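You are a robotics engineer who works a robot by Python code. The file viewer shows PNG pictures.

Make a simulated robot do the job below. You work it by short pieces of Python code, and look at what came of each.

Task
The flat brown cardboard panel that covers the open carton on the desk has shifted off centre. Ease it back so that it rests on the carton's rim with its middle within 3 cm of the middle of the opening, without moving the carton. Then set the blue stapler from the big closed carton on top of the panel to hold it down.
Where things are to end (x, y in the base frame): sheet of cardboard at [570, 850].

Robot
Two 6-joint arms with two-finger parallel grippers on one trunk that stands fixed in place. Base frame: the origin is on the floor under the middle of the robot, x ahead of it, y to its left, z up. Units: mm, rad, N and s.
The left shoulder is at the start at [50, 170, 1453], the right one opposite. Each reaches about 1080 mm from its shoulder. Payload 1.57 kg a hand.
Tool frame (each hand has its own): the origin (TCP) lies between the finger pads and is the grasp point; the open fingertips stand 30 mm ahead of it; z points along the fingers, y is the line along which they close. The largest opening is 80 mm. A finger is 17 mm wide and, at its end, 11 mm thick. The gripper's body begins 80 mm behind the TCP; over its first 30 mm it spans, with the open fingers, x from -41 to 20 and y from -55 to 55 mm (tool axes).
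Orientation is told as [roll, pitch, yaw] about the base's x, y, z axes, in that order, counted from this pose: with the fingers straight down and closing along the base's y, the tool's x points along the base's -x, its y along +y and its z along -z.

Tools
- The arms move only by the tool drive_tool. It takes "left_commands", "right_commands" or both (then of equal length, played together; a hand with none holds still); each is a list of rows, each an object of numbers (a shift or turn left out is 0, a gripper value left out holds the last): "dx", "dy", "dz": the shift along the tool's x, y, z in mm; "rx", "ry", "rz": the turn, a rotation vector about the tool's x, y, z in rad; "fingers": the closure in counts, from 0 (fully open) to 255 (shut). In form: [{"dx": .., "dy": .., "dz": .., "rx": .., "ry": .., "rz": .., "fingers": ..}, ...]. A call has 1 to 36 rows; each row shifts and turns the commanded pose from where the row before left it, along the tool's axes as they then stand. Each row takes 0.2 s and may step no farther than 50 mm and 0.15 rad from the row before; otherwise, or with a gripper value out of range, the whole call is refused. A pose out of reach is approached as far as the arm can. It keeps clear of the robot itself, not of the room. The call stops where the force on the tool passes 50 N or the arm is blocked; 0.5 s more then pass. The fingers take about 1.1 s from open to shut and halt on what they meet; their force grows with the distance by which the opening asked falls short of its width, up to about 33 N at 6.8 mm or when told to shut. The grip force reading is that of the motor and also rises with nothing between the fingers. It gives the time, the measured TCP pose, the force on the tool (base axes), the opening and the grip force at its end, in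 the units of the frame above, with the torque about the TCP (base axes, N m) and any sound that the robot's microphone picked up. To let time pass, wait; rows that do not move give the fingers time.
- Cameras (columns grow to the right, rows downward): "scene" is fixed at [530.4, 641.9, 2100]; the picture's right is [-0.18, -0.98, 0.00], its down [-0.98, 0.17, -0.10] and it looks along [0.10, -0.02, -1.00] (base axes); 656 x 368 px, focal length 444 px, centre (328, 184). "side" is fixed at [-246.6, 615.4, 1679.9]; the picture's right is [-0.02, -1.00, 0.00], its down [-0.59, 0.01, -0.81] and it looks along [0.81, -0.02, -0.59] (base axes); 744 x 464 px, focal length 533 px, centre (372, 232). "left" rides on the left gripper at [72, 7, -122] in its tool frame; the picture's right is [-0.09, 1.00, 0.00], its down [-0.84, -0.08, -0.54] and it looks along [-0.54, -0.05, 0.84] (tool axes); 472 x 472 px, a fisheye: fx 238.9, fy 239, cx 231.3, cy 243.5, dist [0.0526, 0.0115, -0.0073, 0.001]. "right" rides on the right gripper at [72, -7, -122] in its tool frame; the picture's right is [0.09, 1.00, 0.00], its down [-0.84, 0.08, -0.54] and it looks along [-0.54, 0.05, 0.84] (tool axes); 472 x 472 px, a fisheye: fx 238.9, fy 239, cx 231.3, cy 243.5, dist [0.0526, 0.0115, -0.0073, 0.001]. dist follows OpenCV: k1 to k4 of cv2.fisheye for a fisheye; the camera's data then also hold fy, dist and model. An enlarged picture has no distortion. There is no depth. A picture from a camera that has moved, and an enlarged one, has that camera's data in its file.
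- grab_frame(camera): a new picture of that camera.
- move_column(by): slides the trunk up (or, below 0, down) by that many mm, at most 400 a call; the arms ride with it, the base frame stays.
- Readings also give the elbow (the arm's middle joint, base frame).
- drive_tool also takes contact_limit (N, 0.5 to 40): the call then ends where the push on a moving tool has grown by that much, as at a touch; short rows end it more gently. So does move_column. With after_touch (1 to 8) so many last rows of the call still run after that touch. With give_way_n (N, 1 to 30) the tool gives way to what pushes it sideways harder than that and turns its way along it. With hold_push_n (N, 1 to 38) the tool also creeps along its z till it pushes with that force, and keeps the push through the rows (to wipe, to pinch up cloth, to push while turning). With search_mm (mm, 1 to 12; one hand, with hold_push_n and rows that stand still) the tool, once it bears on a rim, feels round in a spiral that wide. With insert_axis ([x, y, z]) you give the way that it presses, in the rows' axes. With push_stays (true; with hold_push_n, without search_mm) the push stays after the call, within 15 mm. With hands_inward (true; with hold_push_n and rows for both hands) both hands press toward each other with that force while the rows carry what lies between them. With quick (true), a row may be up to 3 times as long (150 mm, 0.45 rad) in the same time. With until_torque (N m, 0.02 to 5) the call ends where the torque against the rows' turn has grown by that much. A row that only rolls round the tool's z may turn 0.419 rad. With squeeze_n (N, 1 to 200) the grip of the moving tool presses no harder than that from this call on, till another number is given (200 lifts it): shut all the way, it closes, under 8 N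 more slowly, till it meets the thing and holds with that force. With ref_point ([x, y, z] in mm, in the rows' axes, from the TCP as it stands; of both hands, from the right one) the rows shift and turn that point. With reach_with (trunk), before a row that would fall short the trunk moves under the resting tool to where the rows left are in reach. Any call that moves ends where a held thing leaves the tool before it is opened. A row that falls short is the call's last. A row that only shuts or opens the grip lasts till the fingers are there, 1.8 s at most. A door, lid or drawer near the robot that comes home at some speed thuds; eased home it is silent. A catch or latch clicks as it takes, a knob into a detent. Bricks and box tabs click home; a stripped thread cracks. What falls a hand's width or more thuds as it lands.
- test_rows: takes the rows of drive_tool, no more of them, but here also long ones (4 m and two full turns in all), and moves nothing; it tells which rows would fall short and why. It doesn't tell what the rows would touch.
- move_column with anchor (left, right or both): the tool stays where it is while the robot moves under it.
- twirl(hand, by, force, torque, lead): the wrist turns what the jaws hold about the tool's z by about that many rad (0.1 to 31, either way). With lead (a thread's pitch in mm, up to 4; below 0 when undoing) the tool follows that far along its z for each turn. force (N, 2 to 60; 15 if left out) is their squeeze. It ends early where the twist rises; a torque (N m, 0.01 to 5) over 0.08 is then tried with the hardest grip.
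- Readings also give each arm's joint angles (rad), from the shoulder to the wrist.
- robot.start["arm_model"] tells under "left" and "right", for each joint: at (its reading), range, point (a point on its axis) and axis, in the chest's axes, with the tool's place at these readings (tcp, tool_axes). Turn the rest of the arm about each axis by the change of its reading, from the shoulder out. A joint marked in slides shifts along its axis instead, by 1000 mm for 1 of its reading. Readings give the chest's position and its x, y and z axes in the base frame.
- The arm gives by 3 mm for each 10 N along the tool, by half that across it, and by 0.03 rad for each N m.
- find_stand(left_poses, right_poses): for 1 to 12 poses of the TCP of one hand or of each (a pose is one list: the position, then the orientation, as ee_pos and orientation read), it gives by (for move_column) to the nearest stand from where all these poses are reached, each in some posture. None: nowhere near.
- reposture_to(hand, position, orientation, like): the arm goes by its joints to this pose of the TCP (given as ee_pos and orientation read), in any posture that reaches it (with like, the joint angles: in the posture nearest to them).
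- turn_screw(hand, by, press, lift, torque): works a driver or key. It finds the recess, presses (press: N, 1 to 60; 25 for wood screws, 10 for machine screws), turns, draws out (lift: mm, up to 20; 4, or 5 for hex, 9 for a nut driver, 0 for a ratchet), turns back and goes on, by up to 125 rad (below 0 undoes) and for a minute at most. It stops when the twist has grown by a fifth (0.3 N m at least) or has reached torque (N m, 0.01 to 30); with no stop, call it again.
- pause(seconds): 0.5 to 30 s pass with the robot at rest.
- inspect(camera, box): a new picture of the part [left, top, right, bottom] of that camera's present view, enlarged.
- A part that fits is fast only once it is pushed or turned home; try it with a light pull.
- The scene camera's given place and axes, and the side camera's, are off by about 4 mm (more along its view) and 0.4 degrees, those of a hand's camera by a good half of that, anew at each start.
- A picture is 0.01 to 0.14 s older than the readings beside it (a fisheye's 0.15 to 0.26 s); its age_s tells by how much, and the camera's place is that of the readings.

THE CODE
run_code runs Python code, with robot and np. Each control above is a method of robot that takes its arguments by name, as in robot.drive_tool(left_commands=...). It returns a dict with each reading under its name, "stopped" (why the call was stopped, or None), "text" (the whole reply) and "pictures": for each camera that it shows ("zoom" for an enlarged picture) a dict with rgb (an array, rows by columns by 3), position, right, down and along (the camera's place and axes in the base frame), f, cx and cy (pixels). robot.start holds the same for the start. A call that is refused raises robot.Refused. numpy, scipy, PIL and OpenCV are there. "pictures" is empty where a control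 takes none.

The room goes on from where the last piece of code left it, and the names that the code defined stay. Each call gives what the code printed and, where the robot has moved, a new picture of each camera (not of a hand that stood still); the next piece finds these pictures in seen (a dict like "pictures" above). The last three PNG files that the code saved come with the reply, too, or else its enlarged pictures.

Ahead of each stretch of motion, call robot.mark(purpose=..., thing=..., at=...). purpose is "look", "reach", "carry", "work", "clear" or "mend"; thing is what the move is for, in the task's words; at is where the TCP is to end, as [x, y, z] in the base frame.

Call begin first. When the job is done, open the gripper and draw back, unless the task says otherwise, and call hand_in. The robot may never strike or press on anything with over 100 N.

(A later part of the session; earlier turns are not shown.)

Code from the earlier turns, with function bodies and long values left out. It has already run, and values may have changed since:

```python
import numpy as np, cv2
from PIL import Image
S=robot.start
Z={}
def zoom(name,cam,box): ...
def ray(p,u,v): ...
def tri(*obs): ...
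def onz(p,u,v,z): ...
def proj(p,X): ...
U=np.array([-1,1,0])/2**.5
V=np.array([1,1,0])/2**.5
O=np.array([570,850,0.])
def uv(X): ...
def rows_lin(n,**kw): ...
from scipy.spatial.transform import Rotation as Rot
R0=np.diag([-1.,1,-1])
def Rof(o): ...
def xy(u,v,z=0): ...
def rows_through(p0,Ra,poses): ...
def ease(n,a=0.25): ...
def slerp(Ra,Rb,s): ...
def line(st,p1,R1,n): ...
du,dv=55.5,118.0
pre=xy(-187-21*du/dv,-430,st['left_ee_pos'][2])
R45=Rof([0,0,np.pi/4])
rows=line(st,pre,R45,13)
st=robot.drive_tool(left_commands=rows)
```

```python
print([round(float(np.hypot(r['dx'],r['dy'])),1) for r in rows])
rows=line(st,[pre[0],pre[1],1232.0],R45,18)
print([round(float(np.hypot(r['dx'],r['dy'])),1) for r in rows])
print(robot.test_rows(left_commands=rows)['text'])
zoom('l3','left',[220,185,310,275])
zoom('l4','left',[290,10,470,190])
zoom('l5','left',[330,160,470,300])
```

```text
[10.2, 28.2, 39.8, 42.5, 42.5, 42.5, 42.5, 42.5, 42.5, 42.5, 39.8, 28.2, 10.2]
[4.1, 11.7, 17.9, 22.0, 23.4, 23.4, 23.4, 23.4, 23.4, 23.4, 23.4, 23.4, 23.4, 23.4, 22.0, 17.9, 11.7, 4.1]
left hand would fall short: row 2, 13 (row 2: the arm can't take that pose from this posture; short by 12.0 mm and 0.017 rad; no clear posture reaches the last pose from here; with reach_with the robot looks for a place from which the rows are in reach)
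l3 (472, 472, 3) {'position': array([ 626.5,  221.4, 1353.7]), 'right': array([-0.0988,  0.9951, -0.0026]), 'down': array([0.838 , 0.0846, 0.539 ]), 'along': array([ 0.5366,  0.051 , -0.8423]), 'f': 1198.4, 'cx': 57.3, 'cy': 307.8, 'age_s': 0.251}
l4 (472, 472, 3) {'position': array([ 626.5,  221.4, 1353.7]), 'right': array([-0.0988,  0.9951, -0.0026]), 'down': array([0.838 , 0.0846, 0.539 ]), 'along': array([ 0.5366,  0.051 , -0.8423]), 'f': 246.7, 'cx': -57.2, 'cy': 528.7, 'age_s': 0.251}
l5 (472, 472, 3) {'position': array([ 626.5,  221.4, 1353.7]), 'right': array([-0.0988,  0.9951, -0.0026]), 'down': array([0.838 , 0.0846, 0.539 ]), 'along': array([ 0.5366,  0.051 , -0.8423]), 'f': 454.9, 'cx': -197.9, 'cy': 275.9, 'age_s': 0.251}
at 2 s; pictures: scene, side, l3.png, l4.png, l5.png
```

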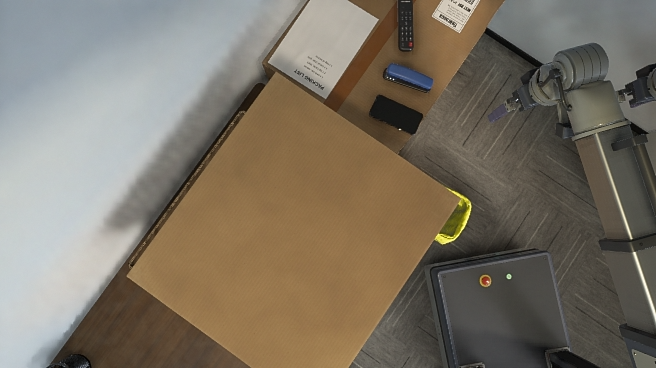

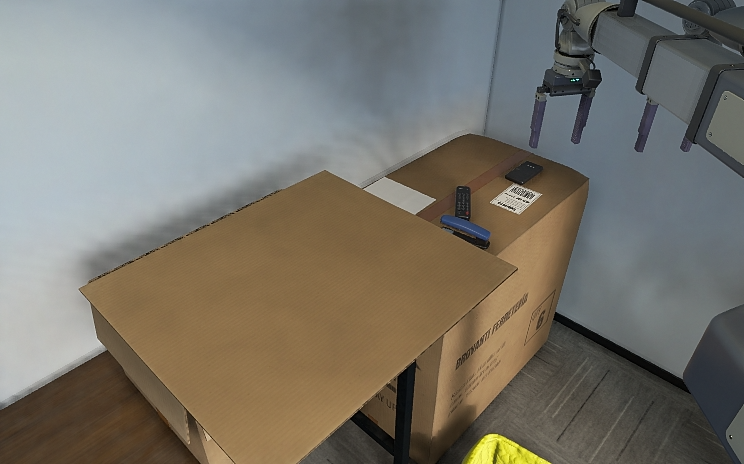

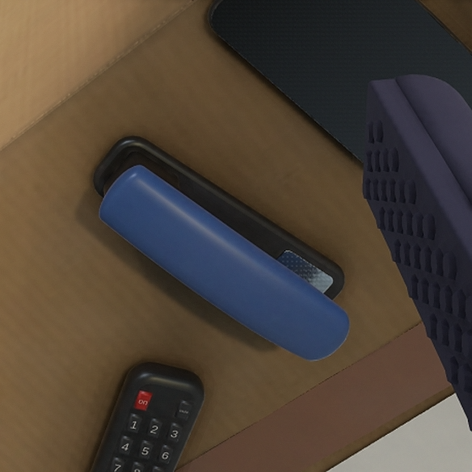

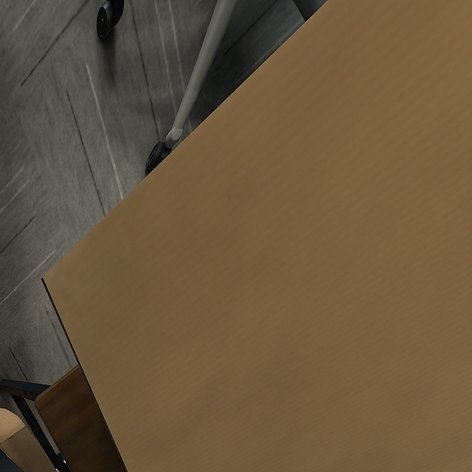

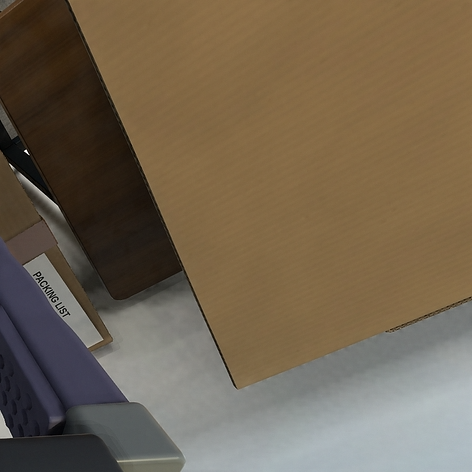

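```python
def planar(st,pts,yaws,z=0.0,fing=None):
    p=np.array(st['left_ee_pos'][:2],float);y=st['left_orientation'][2];rows=[]
    for i,(q,yn) in enumerate(zip(pts,yaws)):
        d=Rof([0,0,y]).T@np.r_[np.array(q[:2])-p,0]
        row=dict(dx=float(d[0]),dy=float(d[1]),dz=float(z/len(pts)),rz=float(-(yn-y)))
        if fing is not None: row['fingers']=int(fing[i])
        rows.append(row);p=np.array(q[:2],float);y=yn
    return rows
def pline(st,p1,y1,n,z=0.0,a=0.25):
    p0=np.array(st['left_ee_pos'][:2],float);y0=st['left_orientation'][2];s=ease(n,a)
    return planar(st,[p0+(np.array(p1[:2])-p0)*k for k in s],[y0+(y1-y0)*k for k in s],z)
for n in (12,18):
  for z in (-4,-2,-1,-0.5,0,0.5,1,2,4):
    print(n,z,robot.test_rows(left_commands=pline(st,pre,np.pi/4,n,z))['text'][:130])
print('C',tri((Z['l4'],42,279),(Z['sc3'],370,142),(Z['sd3'],557,355)),'A',tri((Z['l5'],237,389),(Z['sc1'],369,80),(Z['sd2'],403,123)))
```

```text
12 -4 left hand would fall short: row 1, 8 (row 1: the arm can't take that pose from this posture; short by 8.0 mm and 0.017 rad; no cle
12 -2 left hand would fall short: row 1, 8 (row 1: the arm can't take that pose from this posture; short by 7.0 mm and 0.017 rad; no cle
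12 -1 left hand would fall short: row 2 (row 2: the arm can't take that pose from this posture; short by 25.0 mm and 0.035 rad; no clear
12 -0.5 left hand would fall short: row 2 (row 2: the arm can't take that pose from this posture; short by 25.0 mm and 0.035 rad; no clear
12 0 left hand would fall short: row 2 (row 2: the arm can't take that pose from this posture; short by 25.0 mm and 0.035 rad; no clear
12 0.5 left hand would fall short: row 2 (row 2: the arm can't take that pose from this posture; short by 25.0 mm and 0.035 rad; no clear
12 1 left hand would fall short: row 2 (row 2: the arm can't take that pose from this posture; short by 25.0 mm and 0.035 rad; no clear
12 2 left hand would fall short: row 2 (row 2: the arm can't take that pose from this posture; short by 13.0 mm and 0.017 rad; no clear
12 4 left hand would fall short: row 2 (row 2: the arm can't take that pose from this posture; short by 12.0 mm and 0.017 rad; another 
18 -4 left hand would fall short: row 2, 12, 16 (row 2: the arm can't take that pose from this posture; short by 12.0 mm and 0.017 rad; 
18 -2 left hand would fall short: row 2, 13 (row 2: the arm can't take that pose from this posture; short by 12.0 mm and 0.017 rad; no c
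18 -1 left hand would fall short: row 2, 13 (row 2: the arm can't take that pose from this posture; short by 12.0 mm and 0.017 rad; no c
18 -0.5 left hand would fall short: row 2, 14 (row 2: the arm can't take that pose from this posture; short by 12.0 mm and 0.017 rad; no c
18 0 left hand would fall short: row 2, 14 (row 2: the arm can't take that pose from this posture; short by 12.0 mm and 0.017 rad; no c
18 0.5 left hand would fall short: row 2, 14 (row 2: the arm can't take that pose from this posture; short by 12.0 mm and 0.017 rad; no c
18 1 left hand would fall short: row 2 (row 2: the arm can't take that pose from this posture; short by 12.0 mm and 0.017 rad; no clear
18 2 left hand would fall short: row 2 (row 2: the arm can't take that pose from this posture; short by 12.0 mm and 0.017 rad; no clear
18 4 left hand would fall short: row 2 (row 2: the arm can't take that pose from this posture; short by 12.0 mm and 0.017 rad; another 
C (array([ 542.4,  310.1, 1014.7]), [1.6, 3.2, 2.5]) A (array([ 936.2,  704.2, 1016.1]), [2.7, 4.0, 2.5])
at 2 s; pictures: scene, side
```

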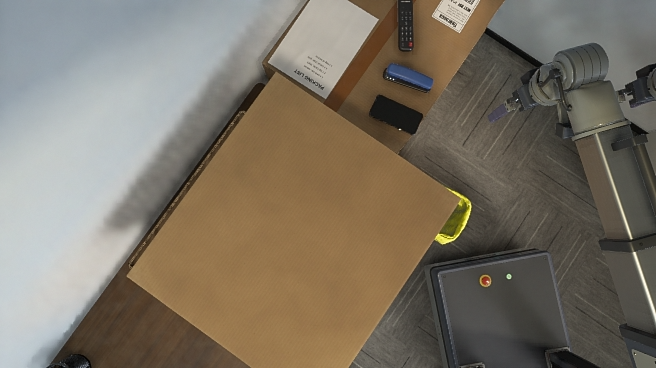

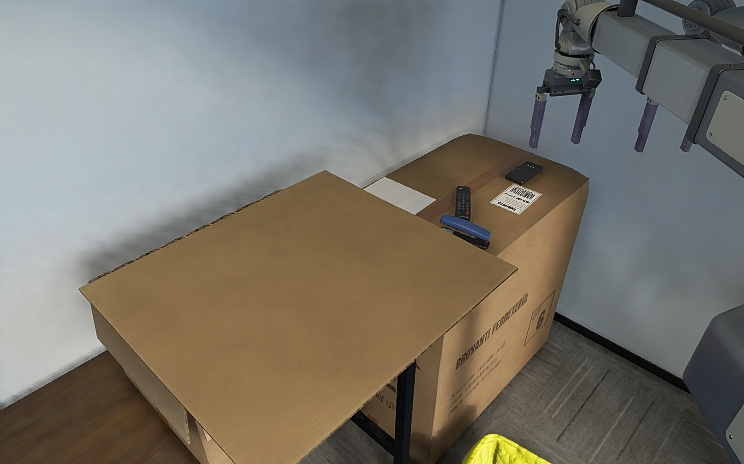

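```python
import re
def T(rows): return robot.test_rows(left_commands=rows)['text']
def short(t): return 'OK' if t.startswith('every') else t[27:27+200]
for z in (-3,-2,-1.6,-1,-0.5,0,0.5,1,2,3):
    print('dz only',z,short(T([dict(dz=z)])))
for z in (-3,-2,-1.6,-1,-0.5,0.5,1,2,3):
    r=pline(st,pre,np.pi/4,12);r[0]['dz']=z
    print(z,short(T(r)))
for d in ('dx','dy'):
  for v in (-40,-10,10,40): print(d,v,short(T([{d:v}]*3)))
print(short(T([{'rz':-0.1}]*3)))
```

```text
dz only -3  row 1 (row 1: the arm can't take that pose from this posture; short by 5.0 mm and 0.0 rad; no clear posture reaches the last pose from here; it does with the tool turned by [-0.262, -0.052, 0.0] rad 
dz only -2  row 1 (row 1: the arm can't take that pose from this posture; short by 4.0 mm and 0.0 rad; no clear posture reaches the last pose from here; it does with the tool turned by [-0.262, -0.052, 0.0] rad 
dz only -1.6  row 1 (row 1: the arm can't take that pose from this posture; short by 4.0 mm and 0.0 rad; no clear posture reaches the last pose from here; with reach_with the robot looks for a place from which the
dz only -1  row 1 (row 1: the arm can't take that pose from this posture; short by 3.0 mm and 0.0 rad; no clear posture reaches the last pose from here; with reach_with the robot looks for a place from which the
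dz only -0.5 OK
dz only 0 OK
dz only 0.5 OK
dz only 1 OK
dz only 2 OK
dz only 3 OK
-3  row 1 (row 1: the arm can't take that pose from this posture; short by 11.0 mm and 0.017 rad; no clear posture reaches the last pose from here; it does with the tool turned by [-0.192, -0.192, 0.0] r
-2  row 1 (row 1: the arm can't take that pose from this posture; short by 10.0 mm and 0.017 rad; no clear posture reaches the last pose from here; it does with the tool turned by [-0.192, -0.192, 0.0] r
-1.6  row 1 (row 1: the arm can't take that pose from this posture; short by 9.0 mm and 0.017 rad; no clear posture reaches the last pose from here; with reach_with the robot looks for a place from which t
-1  row 1 (row 1: the arm can't take that pose from this posture; short by 9.0 mm and 0.017 rad; no clear posture reaches the last pose from here; with reach_with the robot looks for a place from which t
-0.5  row 1 (row 1: the arm can't take that pose from this posture; short by 8.0 mm and 0.017 rad; no clear posture reaches the last pose from here; with reach_with the robot looks for a place from which t
0.5  row 2 (row 2: the arm can't take that pose from this posture; short by 12.0 mm and 0.017 rad; no clear posture reaches the last pose from here; with reach_with the robot looks for a place from which 
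1  row 8 (row 8: the arm can't take that pose from this posture; short by 12.0 mm and 0.017 rad; no clear posture reaches the last pose from here; with reach_with the robot looks for a place from which 
2 OK
3 OK
dx -40  row 1 (row 1: the arm can't take that pose from this posture; short by 10.0 mm and 0.0 rad; no clear posture reaches the last pose from here; with reach_with the robot looks for a place from which th
dx -10  row 2 (row 2: the arm can't take that pose from this posture; short by 11.0 mm and 0.0 rad; no clear posture reaches the last pose from here; with reach_with the robot looks for a place from which th
dx 10  row 2 (row 2: the arm can't take that pose from this posture; short by 10.0 mm and 0.0 rad; no clear posture reaches the last pose from here; with reach_with the robot looks for a place from which th
dx 40  row 1 (row 1: the arm can't take that pose from this posture; short by 10.0 mm and 0.0 rad; no clear posture reaches the last pose from here; with reach_with the robot looks for a place from which th
dy -40  row 1 (row 1: the arm can't take that pose from this posture; short by 10.0 mm and 0.0 rad; no clear posture reaches the last pose from here; with reach_with the robot looks for a place from which th
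dy -10  row 2 (row 2: the arm can't take that pose from this posture; short by 11.0 mm and 0.0 rad; no clear posture reaches the last pose from here; with reach_with the robot looks for a place from which th
dy 10  row 2 (row 2: the arm can't take that pose from this posture; short by 10.0 mm and 0.0 rad; no clear posture reaches the last pose from here; with reach_with the robot looks for a place from which th
dy 40  row 1 (row 1: the arm can't take that pose from this posture; short by 10.0 mm and 0.0 rad; no clear posture reaches the last pose from here; with reach_with the robot looks for a place from which th
 row 2 (row 2: the arm can't take that pose from this posture; short by 3.0 mm and 0.105 rad; no clear posture reaches the last pose from here; with reach_with the robot looks for a place from which t
at 2 s; pictures: scene, side
```

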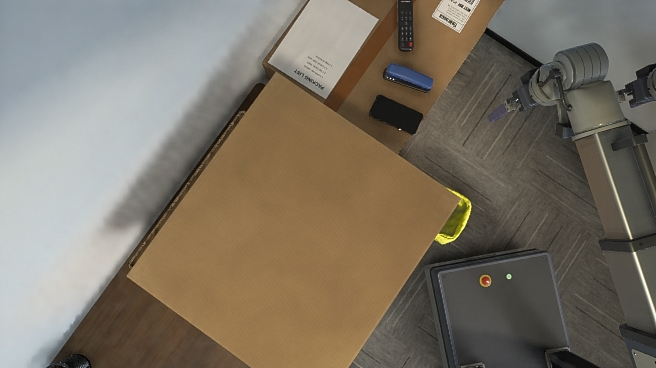

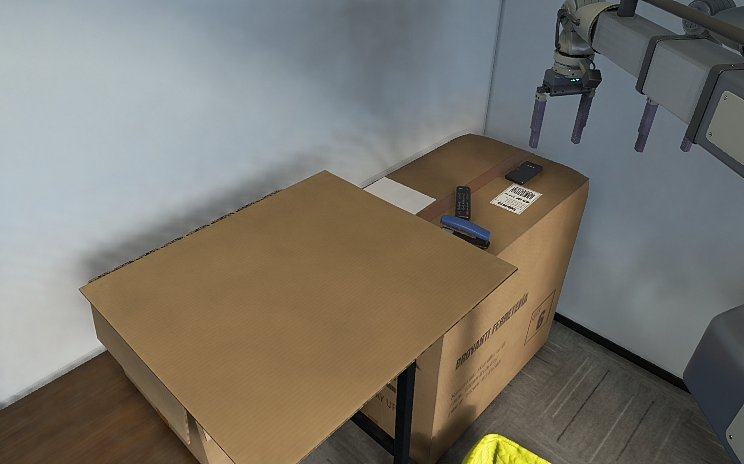

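```python
import copy
def withz(rows,z0,slope=0):
    r=copy.deepcopy(rows);L=np.array([np.hypot(q.get('dx',0),q.get('dy',0)) for q in r]);L=L/max(L.sum(),1e-9)
    for q,l in zip(r,L): q['dz']=q.get('dz',0)+float(slope*l)
    r[0]['dz']+=float(z0);return r
def scan(rows,zs=np.arange(-4,6.1,0.5),slopes=(0,)):
    out={}
    for s in slopes:
        ok=[float(z) for z in zs if T(withz(rows,z,s)).startswith('every')];out[s]=ok;print('slope',s,'ok',ok)
    return out
base=pline(st,pre,np.pi/4,12)
scan(base,slopes=(-2,-1,0,1,2))
```

```text
slope -2 ok [3.5, 4.0, 4.5]
slope -1 ok [2.5, 3.0, 3.5, 4.0, 4.5]
slope 0 ok [1.5, 2.0, 2.5, 3.0, 3.5, 4.0, 4.5]
slope 1 ok [1.0, 1.5, 2.0, 2.5, 3.0, 3.5, 4.0]
slope 2 ok [0.5, 1.0, 1.5, 2.0, 2.5, 3.0, 3.5]
at 2 s; pictures: scene, side
```

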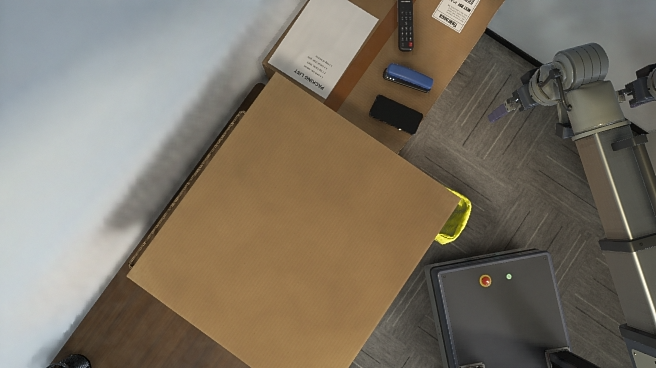

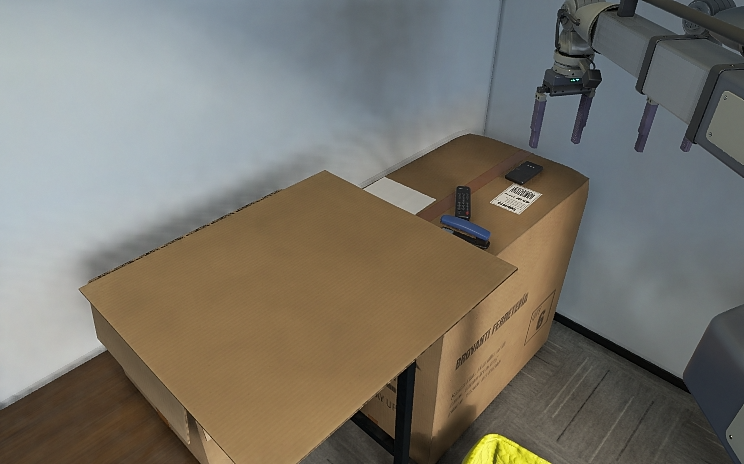

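```python
st=robot.drive_tool(left_commands=withz(base,2.5,1))
print(st['text']);print(uv(st['left_ee_pos']))
```

```text
t: 4.9
left_ee_pos: [403.7, 407.7, 1231.5]
left_orientation: [-0.004, 0.0, 0.784]
left_wrist_force: [0.6, 0.0, -0.3]
left_wrist_torque: [-0.03, -0.02, 0.01]
left_gripper_width: 79.9
left_finger_force: 0.1
left_joint angles: [0.593, 0.0, 0.002, 0.023, 0.005, -1.569, 0.192]
left_elbow: [318.3, 351.5, 1452.9]
right_ee_pos: [670.4, 24.5, 1232.7]
right_orientation: [-0.001, 0.001, -0.002]
right_wrist_force: [-0.1, -0.4, -0.1]
right_wrist_torque: [0.02, -0.01, 0.01]
right_gripper_width: 79.9
right_finger_force: 0.0
right_joint angles: [-0.304, 0.0, 0.122, 0.127, 0.0, -1.571, 0.304]
right_elbow: [573.6, -5.6, 1457.3]
left joints allow a turn about the tool's z of: [3.142, -2.793]
trunk travel left (down, up): [-958.0, 12.0]
chest position: [0.0, 0.4, 1451.8]
chest axes: [[1.0, 0.0, -0.0002], [0.0, 1.0, -0.0006], [0.0002, 0.0006, 1.0]]
[-195.2 -430.3 1231.5]
at 5 s; pictures: scene, left, side
```

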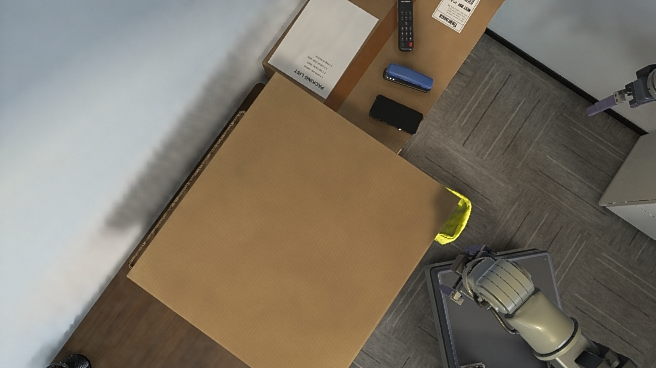

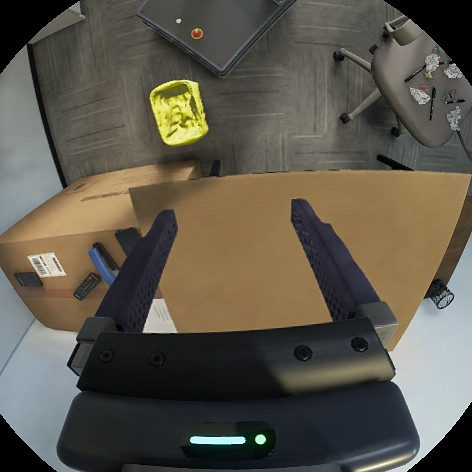

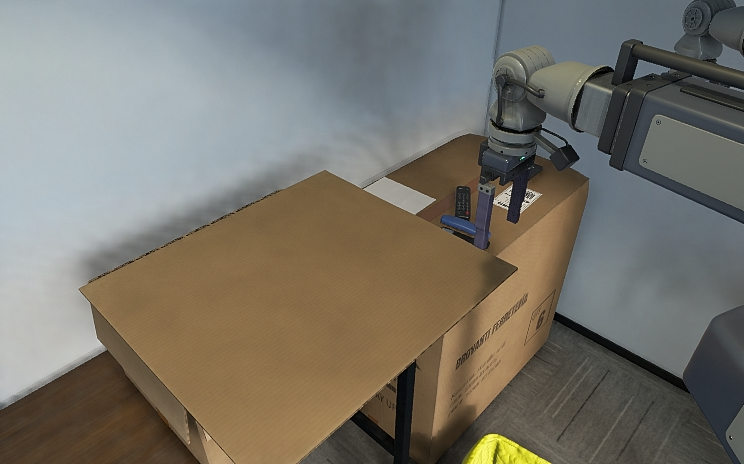

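```python
L6=seen['left'];SC6=seen['scene']
for px in [(130,187),(230,175),(300,171),(400,170),(470,175)]: print(px,uv(onz(L6,*px,1013)))
p=zoom('l6','left',[110,130,250,270])
p=zoom('sc7','scene',[560,110,656,260])
p=zoom('r1','right',[0,20,150,170])
```

```text
(130, 187) [-357.5 -403.6 1013. ]
(230, 175) [-199.3 -403.5 1013. ]
(300, 171) [ -94.9 -402.8 1013. ]
(400, 170) [  82.  -403.2 1013. ]
(470, 175) [ 266.8 -400.4 1013. ]
l6 (472, 472, 3) {'position': array([ 345.4,  361.5, 1355.6]), 'right': array([-0.6395,  0.7687, -0.0044]), 'down': array([0.6443, 0.5391, 0.5423]), 'along': array([ 0.4193,  0.344 , -0.8402]), 'f': 703.2, 'cx': 413.1, 'cy': 387.0, 'age_s': 0.241}
sc7 (368, 656, 3) {'position': array([ 530.4,  641.9, 2100. ]), 'right': array([-0.1755, -0.9845,  0.    ]), 'down': array([-0.9796,  0.1747, -0.0992]), 'along': array([ 0.0977, -0.0174, -0.9951]), 'f': 1088.5, 'cx': -148.7, 'cy': 181.5, 'age_s': 0.095}
r1 (472, 472, 3) {'position': array([ 597.4,   17.7, 1353.3]), 'right': array([-9.290e-02,  9.956e-01,  1.000e-04]), 'down': array([0.8374, 0.0781, 0.5411]), 'along': array([ 0.5387,  0.0504, -0.841 ]), 'f': 259.7, 'cx': 556.7, 'cy': 556.7, 'age_s': 0.213}
at 5 s; pictures: l6.png, sc7.png, r1.png
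```

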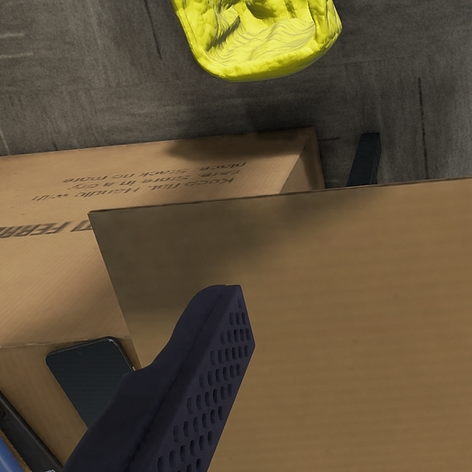

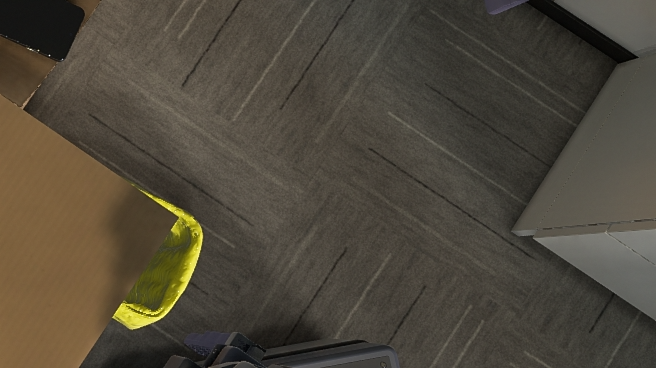

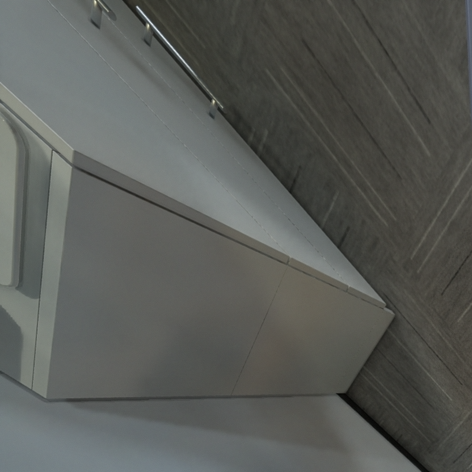

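```python
print('cabinet corner',onz(Z['sc7'],513,233,0))
print('C',tri((Z['l6'],88,212),(Z['l4'],42,279)),tri((Z['l6'],88,212),(Z['l4'],42,279),(Z['sc3'],370,142),(Z['sd3'],557,355)))
st=robot.move_column(by=-211)
print(st['text']);print(uv(st['left_ee_pos']))
```

```text
cabinet corner [ 414.2 -634.4    0. ]
C (array([ 540.4,  310.6, 1013.7]), [0.3, 0.3]) (array([ 541.9,  310.2, 1013.9]), [1.6, 1.5, 3.7, 2.2])
t: 7.8
left_ee_pos: [403.5, 407.0, 1020.1]
left_orientation: [-0.004, 0.0, 0.784]
left_wrist_force: [-0.4, -0.3, 1.1]
left_wrist_torque: [0.02, 0.02, -0.01]
left_gripper_width: 79.9
left_finger_force: 0.1
left_joint angles: [0.593, 0.0, 0.002, 0.023, 0.003, -1.569, 0.192]
left_elbow: [316.6, 351.3, 1242.1]
right_ee_pos: [669.1, 24.3, 1020.9]
right_orientation: [-0.001, 0.001, -0.002]
right_wrist_force: [0.2, -0.2, 0.4]
right_wrist_torque: [0.02, 0.03, 0.02]
right_gripper_width: 79.9
right_finger_force: 0.1
right_joint angles: [-0.304, 0.0, 0.122, 0.127, 0.0, -1.571, 0.304]
right_elbow: [573.9, -6.8, 1242.7]
trunk travel left (down, up): [-747.0, 223.0]
chest position: [-0.2, 0.7, 1241.8]
chest axes: [[1.0, 0.0, -0.0002], [0.0, 1.0, -0.0005], [0.0002, 0.0005, 1.0]]
[-195.5 -431.  1020.1]
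at 8 s; pictures: scene, right, left, side
```

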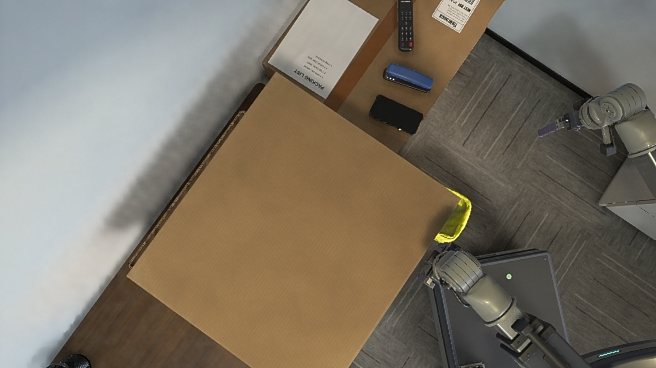

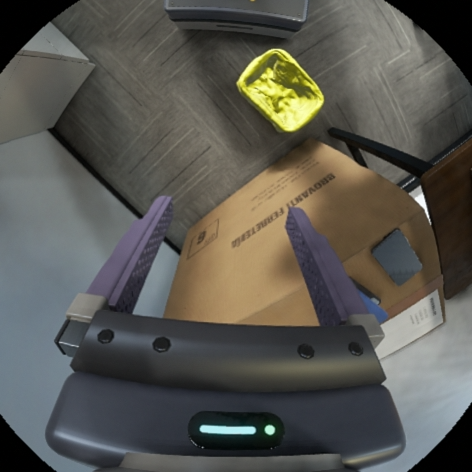

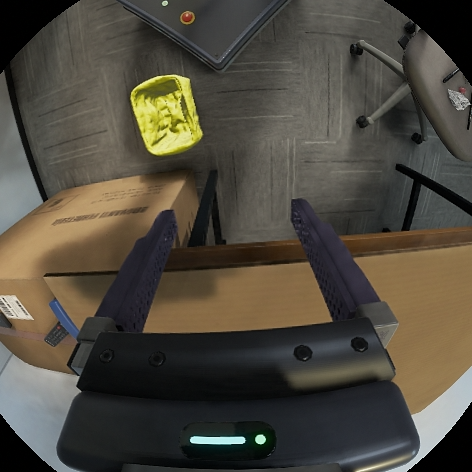

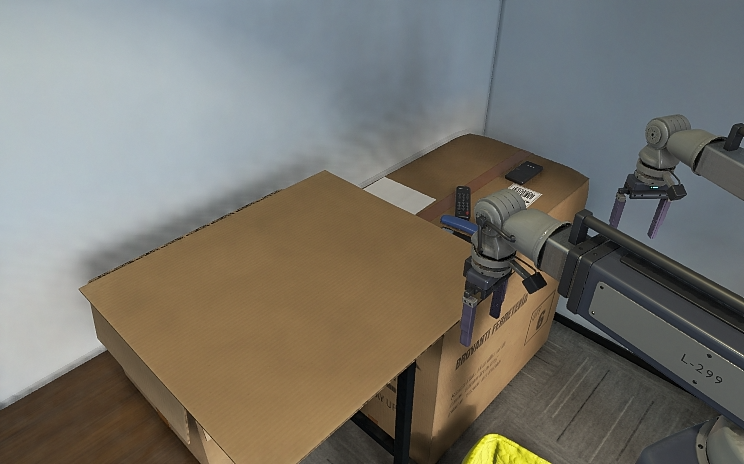

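```python
def best(rows,slopes=(-1,0,1),zs=np.arange(-4,5.1,0.5)):
    o={s:[float(z) for z in zs if T(withz(rows,z,s)).startswith('every')] for s in slopes}
    s=max(o,key=lambda k:(len(o[k]),-abs(k)))
    print('window',o)
    if not o[s]: print(T(rows)); return None
    return withz(rows,(o[s][0]+o[s][-1])/2,s)
u0,v0,_=uv(st['left_ee_pos'])
tgt=xy(u0+65*0.46,v0+65)
rows=best(pline(st,tgt,np.pi/4,15,a=0.12))
robot.mark(purpose='work',thing='cardboard panel',at=[float(x) for x in xy(-131,-291.5,1020)])
st=robot.drive_tool(left_commands=rows,contact_limit=4)
print(st['text']);print(uv(st['left_ee_pos']))
```

```text
window {-1: [-2.5, 0.0, 0.5, 1.0, 1.5, 2.0, 3.0], 0: [-2.5, -1.5, -1.0, -0.5, 0.0, 0.5, 1.0, 1.5, 3.0], 1: [-2.5, -2.0, -1.5, -1.0, -0.5, 0.0, 0.5, 1.0, 3.0]}
t: 11.4
left_ee_pos: [426.9, 475.3, 1021.6]
left_orientation: [-0.004, 0.0, 0.787]
left_wrist_force: [-1.9, -2.2, 0.7]
left_wrist_torque: [0.01, 0.04, 0.08]
left_gripper_width: 79.9
left_finger_force: 0.2
left_joint angles: [0.682, 0.0, 0.033, 0.052, 0.003, -1.571, 0.105]
left_elbow: [342.8, 411.7, 1242.0]
right_ee_pos: [669.2, 24.0, 1020.9]
right_orientation: [-0.001, 0.001, -0.002]
right_wrist_force: [0.2, -0.8, -0.4]
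right_wrist_torque: [0.01, 0.02, 0.0]
right_gripper_width: 79.9
right_finger_force: 0.1
right_joint angles: [-0.304, 0.0, 0.122, 0.127, 0.0, -1.571, 0.304]
right_elbow: [573.9, -6.8, 1242.7]
left joints allow a turn about the tool's z of: [2.967, -2.793]
trunk travel left (down, up): [-747.0, 223.0]
chest position: [-0.2, 0.7, 1241.8]
chest axes: [[1.0, 0.0, -0.0002], [0.0, 1.0, -0.0006], [0.0002, 0.0006, 1.0]]
[-163.8 -366.1 1021.6]
at 11 s; pictures: scene, left, side
```

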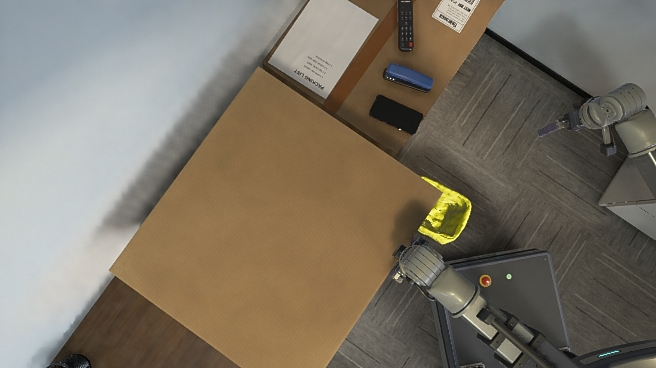

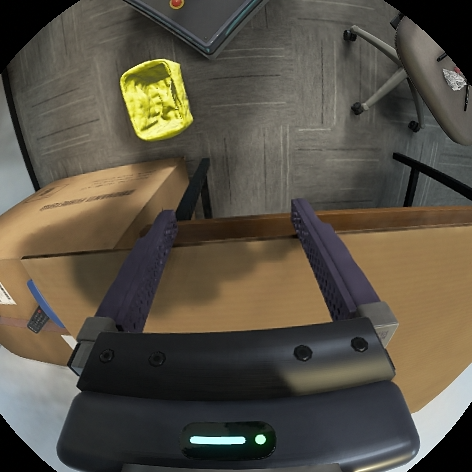

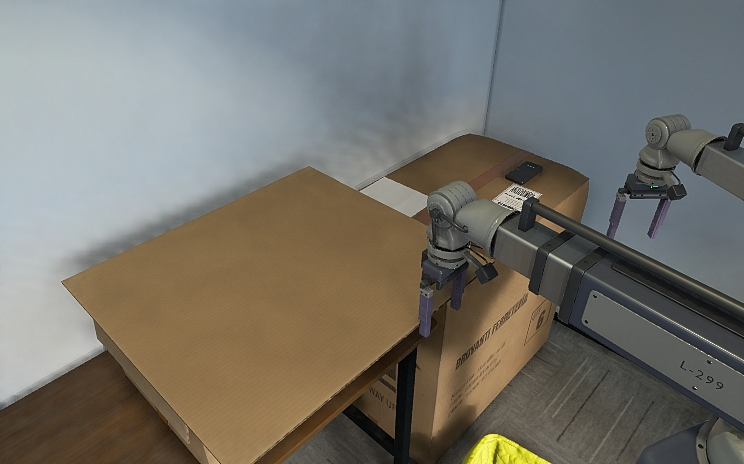

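```python
a=zoom('sc1b','scene',[215,50,315,150]);b=zoom('sc2b','scene',[100,220,200,320]);c=zoom('sd1b','side',[50,250,250,464])
```

```text
sc1b (368, 656, 3) {'position': array([ 530.4,  641.9, 2100. ]), 'right': array([-0.1755, -0.9845,  0.    ]), 'down': array([-0.9796,  0.1747, -0.0992]), 'along': array([ 0.0977, -0.0174, -0.9951]), 'f': 1632.8, 'cx': 559.8, 'cy': 493.1, 'age_s': 0.07}
sc2b (368, 656, 3) {'position': array([ 530.4,  641.9, 2100. ]), 'right': array([-0.1755, -0.9845,  0.    ]), 'down': array([-0.9796,  0.1747, -0.0992]), 'along': array([ 0.0977, -0.0174, -0.9951]), 'f': 1632.8, 'cx': 983.0, 'cy': -132.5, 'age_s': 0.07}
sd1b (464, 744, 3) {'position': array([-246.6,  615.4, 1679.9]), 'right': array([-0.0247, -0.9997,  0.    ]), 'down': array([-0.5891,  0.0145, -0.8079]), 'along': array([ 0.8077, -0.0199, -0.5893]), 'f': 1155.2, 'cx': 806.6, 'cy': -39.0, 'age_s': 0.083}
at 11 s; pictures: sc1b.png, sc2b.png, sd1b.png
```

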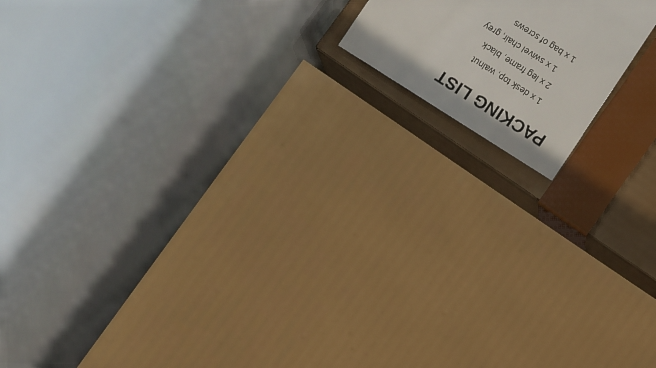

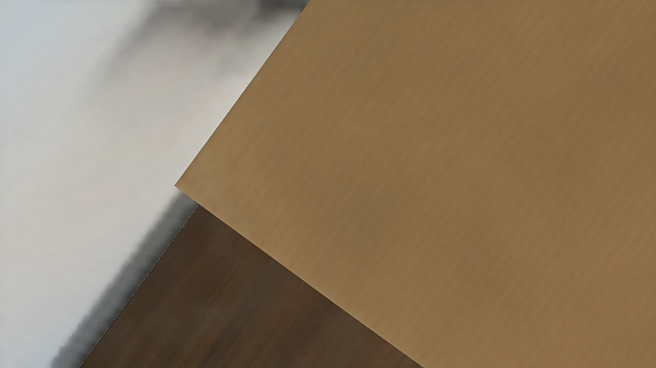

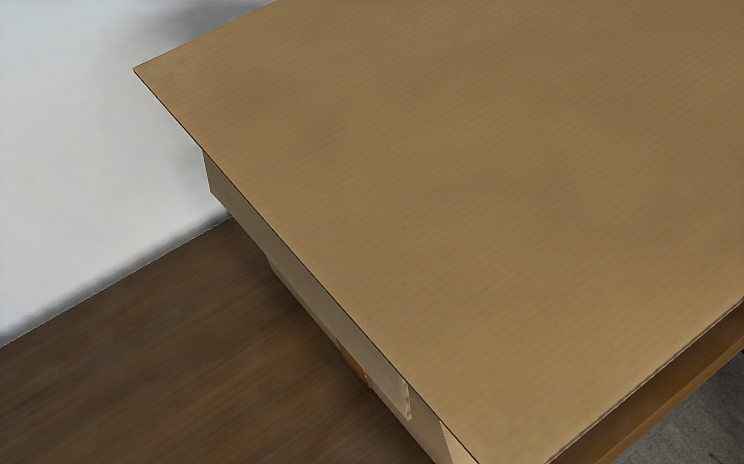

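```python
a0,b0=uv(onz(Z['sc1'],369,80,1013)),uv(onz(Z['sc2'],241,207,1013))
a1,b1=uv(onz(Z['sc1b'],304,59,1013)),uv(onz(Z['sc2b'],175,186,1013))
print(a0,b0,a1,b1,a1-a0,b1-b0)
print('mid u',(a1[0]+b1[0])/2,'mid v',(a1[1]+b1[1])/2-280, 'from tcp',uv(st['left_ee_pos'])[1]+8.5+280)
print('rim',uv(onz(Z['sc1'],243,226,1008)),uv(onz(Z['sc2'],251,163,1008)))
```

```text
[-366.8  157.3 1013. ] [ 253.6  157.8 1013. ] [-353.4  202.5 1013. ] [ 267.6  201.7 1013. ] [13.4 45.2  0. ] [14.  43.9  0. ]
mid u -42.89999999999998 mid v -77.9 from tcp -77.60000000000002
rim [-235.   169.6 1008. ] [ 228.8  171.4 1008. ]
at 11 s; pictures: none, as the robot has not moved
```

```python
u0,v0,_=uv(st['left_ee_pos'])
tgt=xy(u0+46,v0+74)
rows=best(pline(st,tgt,np.pi/4,18,a=0.12),slopes=(0,))
robot.mark(purpose='work',thing='cardboard panel',at=[float(tgt[0]),float(tgt[1]),1021.])
st=robot.drive_tool(left_commands=rows,contact_limit=4)
print(st['text']);print(uv(st['left_ee_pos']))
a=zoom('sc1c','scene',[190,20,290,120]);b=zoom('sc2c','scene',[50,220,150,320]);c=zoom('sd1c','side',[50,250,250,464])
```

```text
window {0: [-1.0, -0.5, 0.0, 0.5, 1.0, 1.5, 3.5]}
t: 12.7
left_ee_pos: [427.7, 482.0, 1020.8]
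left_orientation: [-0.006, 0.0, 0.785]
left_wrist_force: [0.3, 0.3, -1.1]
left_wrist_torque: [-0.01, -0.02, -0.01]
left_gripper_width: 79.9
left_finger_force: 0.1
left_joint angles: [0.691, 0.0, 0.035, 0.054, 0.003, -1.569, 0.094]
left_elbow: [348.8, 417.4, 1239.5]
right_ee_pos: [669.3, 24.1, 1020.9]
right_orientation: [-0.001, 0.001, -0.002]
right_wrist_force: [0.6, 0.0, -1.1]
right_wrist_torque: [0.01, -0.01, -0.05]
right_gripper_width: 79.9
right_finger_force: 0.1
right_joint angles: [-0.304, 0.0, 0.122, 0.127, 0.0, -1.571, 0.304]
right_elbow: [573.9, -6.8, 1242.7]
left joints allow a turn about the tool's z of: [2.967, -2.793]
trunk travel left (down, up): [-747.0, 223.0]
chest position: [-0.2, 0.8, 1241.8]
chest axes: [[1.0, 0.0, -0.0003], [0.0, 1.0, -0.0007], [0.0003, 0.0007, 1.0]]
stopped in row 4 (left hand): the force on the tool changed by as much as was asked; the commanded pose now lies on the row's line, as far along as the tool got
[-159.6 -360.8 1020.8]
sc1c (368, 656, 3) {'position': array([ 530.4,  641.9, 2100. ]), 'right': array([-0.1755, -0.9845,  0.    ]), 'down': array([-0.9796,  0.1747, -0.0992]), 'along': array([ 0.0977, -0.0174, -0.9951]), 'f': 1632.8, 'cx': 651.8, 'cy': 603.5, 'age_s': 0.093}
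sc2c (368, 656, 3) {'position': array([ 530.4,  641.9, 2100. ]), 'right': array([-0.1755, -0.9845,  0.    ]), 'down': array([-0.9796,  0.1747, -0.0992]), 'along': array([ 0.0977, -0.0174, -0.9951]), 'f': 1632.8, 'cx': 1167.0, 'cy': -132.5, 'age_s': 0.093}
sd1c (464, 744, 3) {'position': array([-246.6,  615.4, 1679.9]), 'right': array([-0.0247, -0.9997,  0.    ]), 'down': array([-0.5891,  0.0145, -0.8079]), 'along': array([ 0.8077, -0.0199, -0.5893]), 'f': 1155.2, 'cx': 806.6, 'cy': -39.0, 'age_s': 0.106}
at 13 s; pictures: scene, left, side, sc1c.png, sc2c.png, sd1c.png
```

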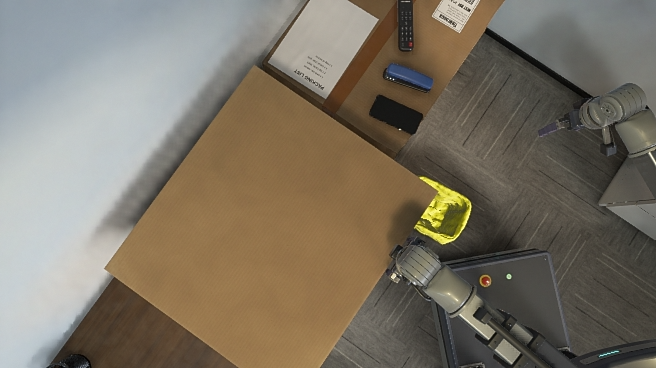

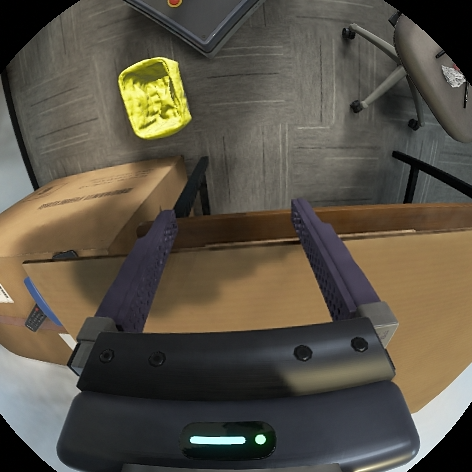

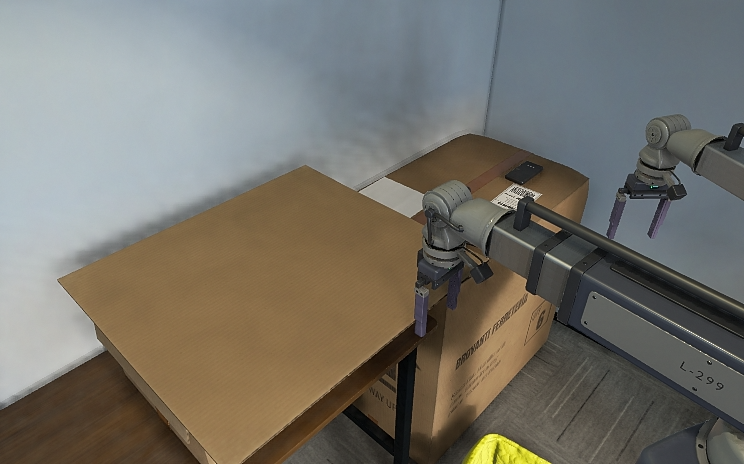

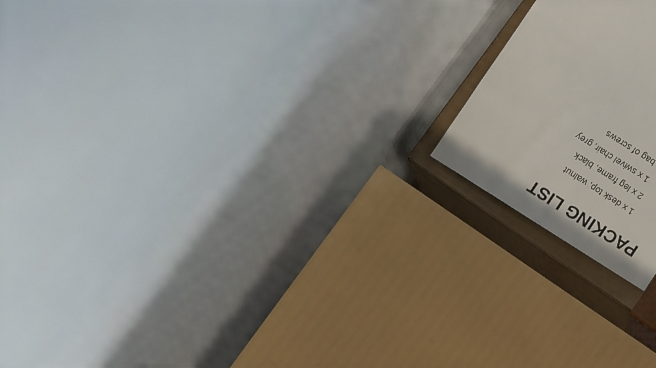

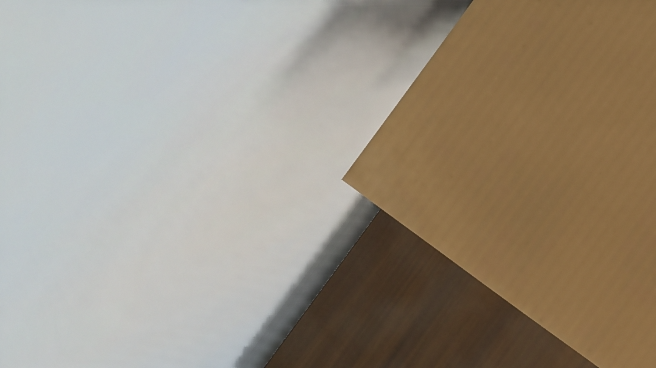

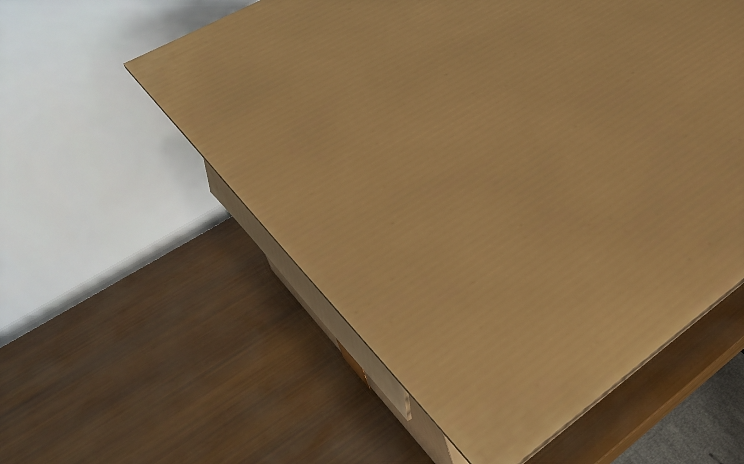

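```python
a2,b2=uv(onz(Z['sc1c'],381,165,1013)),uv(onz(Z['sc2c'],342,179,1013))
print(a2,b2,a2-a1,b2-b1)
ims=[]
for k in ('sd1','sd1b','sd1c'):
    im=Z[k]['rgb']
    ims.append(np.vstack([cv2.resize(im[160:280,190:310],None,fx=4,fy=4,interpolation=cv2.INTER_CUBIC),cv2.resize(im[330:450,325:445],None,fx=4,fy=4,interpolation=cv2.INTER_CUBIC)]))
Image.fromarray(np.hstack(ims)).save('cmp.png')
zoom('l7','left',[150,190,330,290])
```

```text
[-350.   212.8 1013. ] [ 270.3  213.6 1013. ] [ 3.4 10.3  0. ] [ 2.7 11.9  0. ]
l7 (472, 472, 3) {'position': array([ 371.2,  435.8, 1142.9]), 'right': array([-0.6399,  0.7685, -0.0051]), 'down': array([0.6435, 0.5395, 0.543 ]), 'along': array([ 0.4201,  0.3442, -0.8396]), 'f': 592.3, 'cx': 211.0, 'cy': 245.3, 'age_s': 0.239}
at 13 s; pictures: cmp.png, l7.png
```

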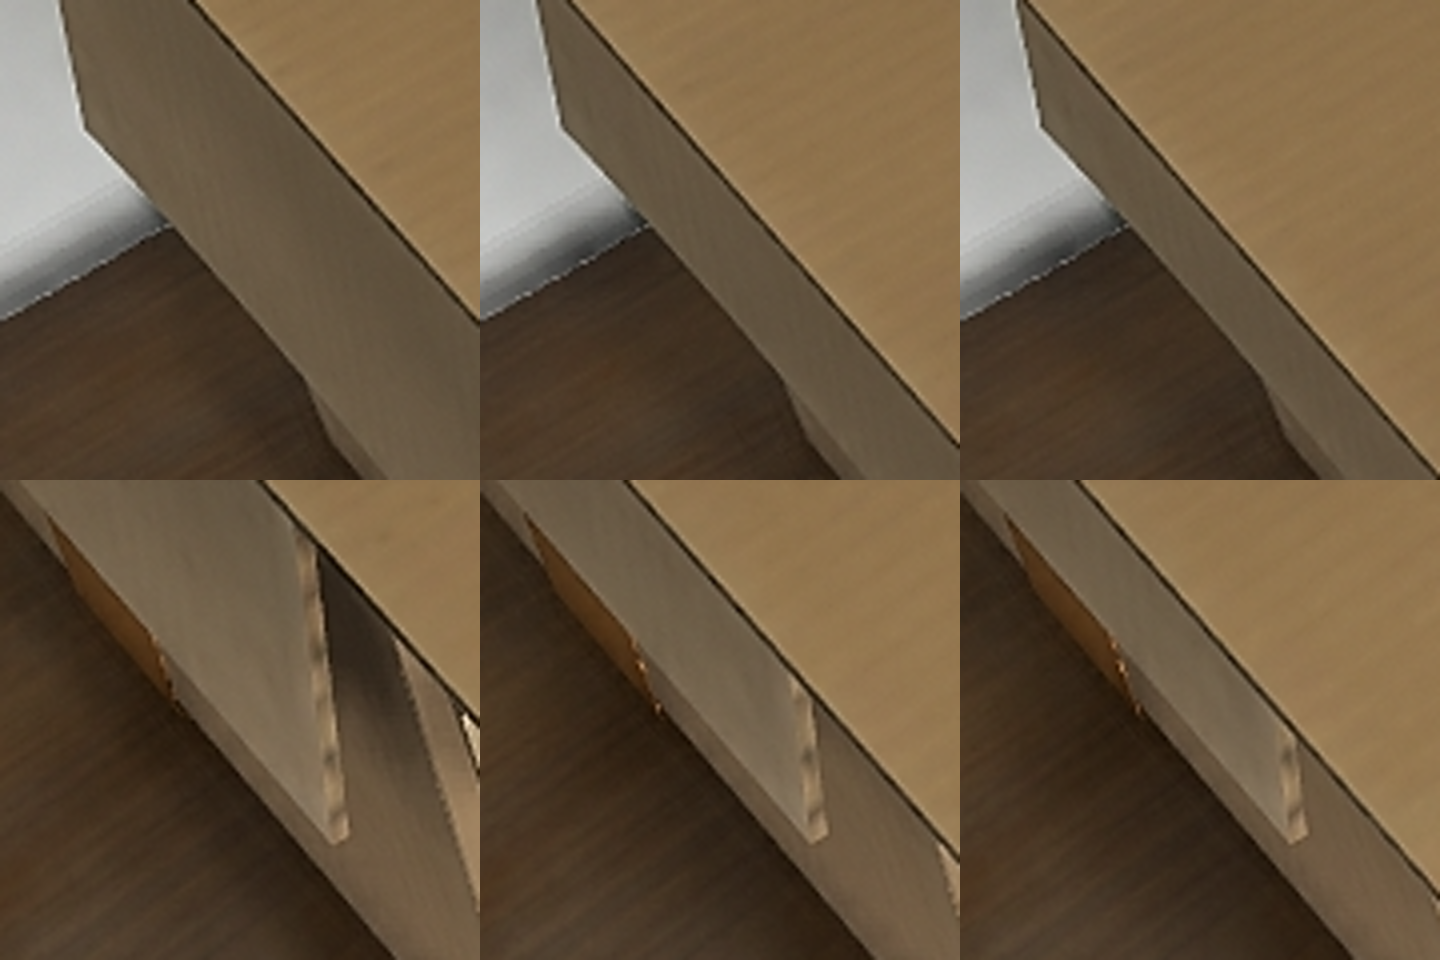

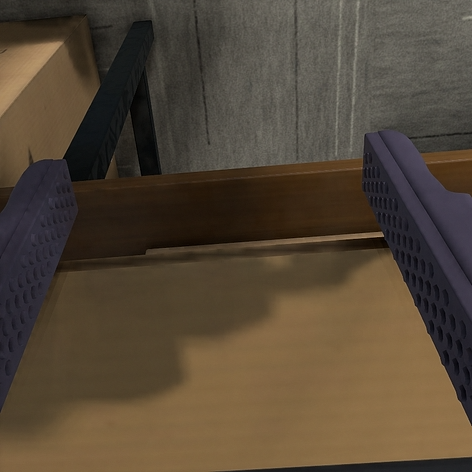

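```python
def best(rows,slopes=(0,),zs=np.arange(-4,5.1,0.5)):
    res={}
    for s in slopes:
        ok=[T(withz(rows,z,s)).startswith('every') for z in zs];runs=[];cur=[]
        for z,k in zip(zs,ok):
            if k: cur.append(float(z))
            else: runs.append(cur);cur=[]
        runs.append(cur);res[s]=max(runs,key=len)
    s=max(res,key=lambda k:(len(res[k]),-abs(k)));print('window',res)
    if not res[s]: print(T(rows));return None
    return withz(rows,(res[s][0]+res[s][-1])/2,s)
u0,v0,_=uv(st['left_ee_pos'])
tgt=xy(u0+(-292.5-v0)*0.48,-292.5)
rows=best(pline(st,tgt,np.pi/4,18,a=0.15))
robot.mark(purpose='work',thing='cardboard panel',at=[float(tgt[0]),float(tgt[1]),1021.])
st=robot.drive_tool(left_commands=rows,contact_limit=7)
print(st['text']);print(uv(st['left_ee_pos']))
a=zoom('sc1d','scene',[190,20,290,120]);b=zoom('sc2d','scene',[50,220,150,320]);c=zoom('sd1d','side',[50,250,250,464])
```

```text
window {0: [-3.0, -2.5, -2.0, -1.5, -1.0, -0.5, 0.0, 0.5]}
t: 17.4
left_ee_pos: [453.9, 551.9, 1021.5]
left_orientation: [-0.004, 0.0, 0.787]
left_wrist_force: [-0.8, 0.6, -0.9]
left_wrist_torque: [-0.01, 0.01, 0.06]
left_gripper_width: 79.9
left_finger_force: 0.1
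left_joint angles: [0.757, 0.0, 0.068, 0.087, 0.003, -1.571, 0.028]
left_elbow: [379.6, 482.1, 1239.0]
right_ee_pos: [669.2, 24.2, 1020.9]
right_orientation: [-0.001, 0.001, -0.002]
right_wrist_force: [-0.1, 0.3, 0.7]
right_wrist_torque: [-0.02, 0.02, 0.02]
right_gripper_width: 79.9
right_finger_force: 0.1
right_joint angles: [-0.304, 0.0, 0.122, 0.127, 0.0, -1.571, 0.304]
right_elbow: [573.9, -6.8, 1242.7]
left joints allow a turn about the tool's z of: [2.967, -2.967]
trunk travel left (down, up): [-747.0, 223.0]
chest position: [-0.2, 0.9, 1241.8]
chest axes: [[1.0, 0.0, -0.0002], [0.0, 1.0, -0.0007], [0.0002, 0.0007, 1.0]]
[-128.7 -292.9 1021.5]
sc1d (368, 656, 3) {'position': array([ 530.4,  641.9, 2100. ]), 'right': array([-0.1755, -0.9845,  0.    ]), 'down': array([-0.9796,  0.1747, -0.0992]), 'along': array([ 0.0977, -0.0174, -0.9951]), 'f': 1632.8, 'cx': 651.8, 'cy': 603.5, 'age_s': 0.1}
sc2d (368, 656, 3) {'position': array([ 530.4,  641.9, 2100. ]), 'right': array([-0.1755, -0.9845,  0.    ]), 'down': array([-0.9796,  0.1747, -0.0992]), 'along': array([ 0.0977, -0.0174, -0.9951]), 'f': 1632.8, 'cx': 1167.0, 'cy': -132.5, 'age_s': 0.1}
sd1d (464, 744, 3) {'position': array([-246.6,  615.4, 1679.9]), 'right': array([-0.0247, -0.9997,  0.    ]), 'down': array([-0.5891,  0.0145, -0.8079]), 'along': array([ 0.8077, -0.0199, -0.5893]), 'f': 1155.2, 'cx': 806.6, 'cy': -39.0, 'age_s': 0.113}
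at 17 s; pictures: scene, left, side, sc1d.png, sc2d.png, sd1d.png
```

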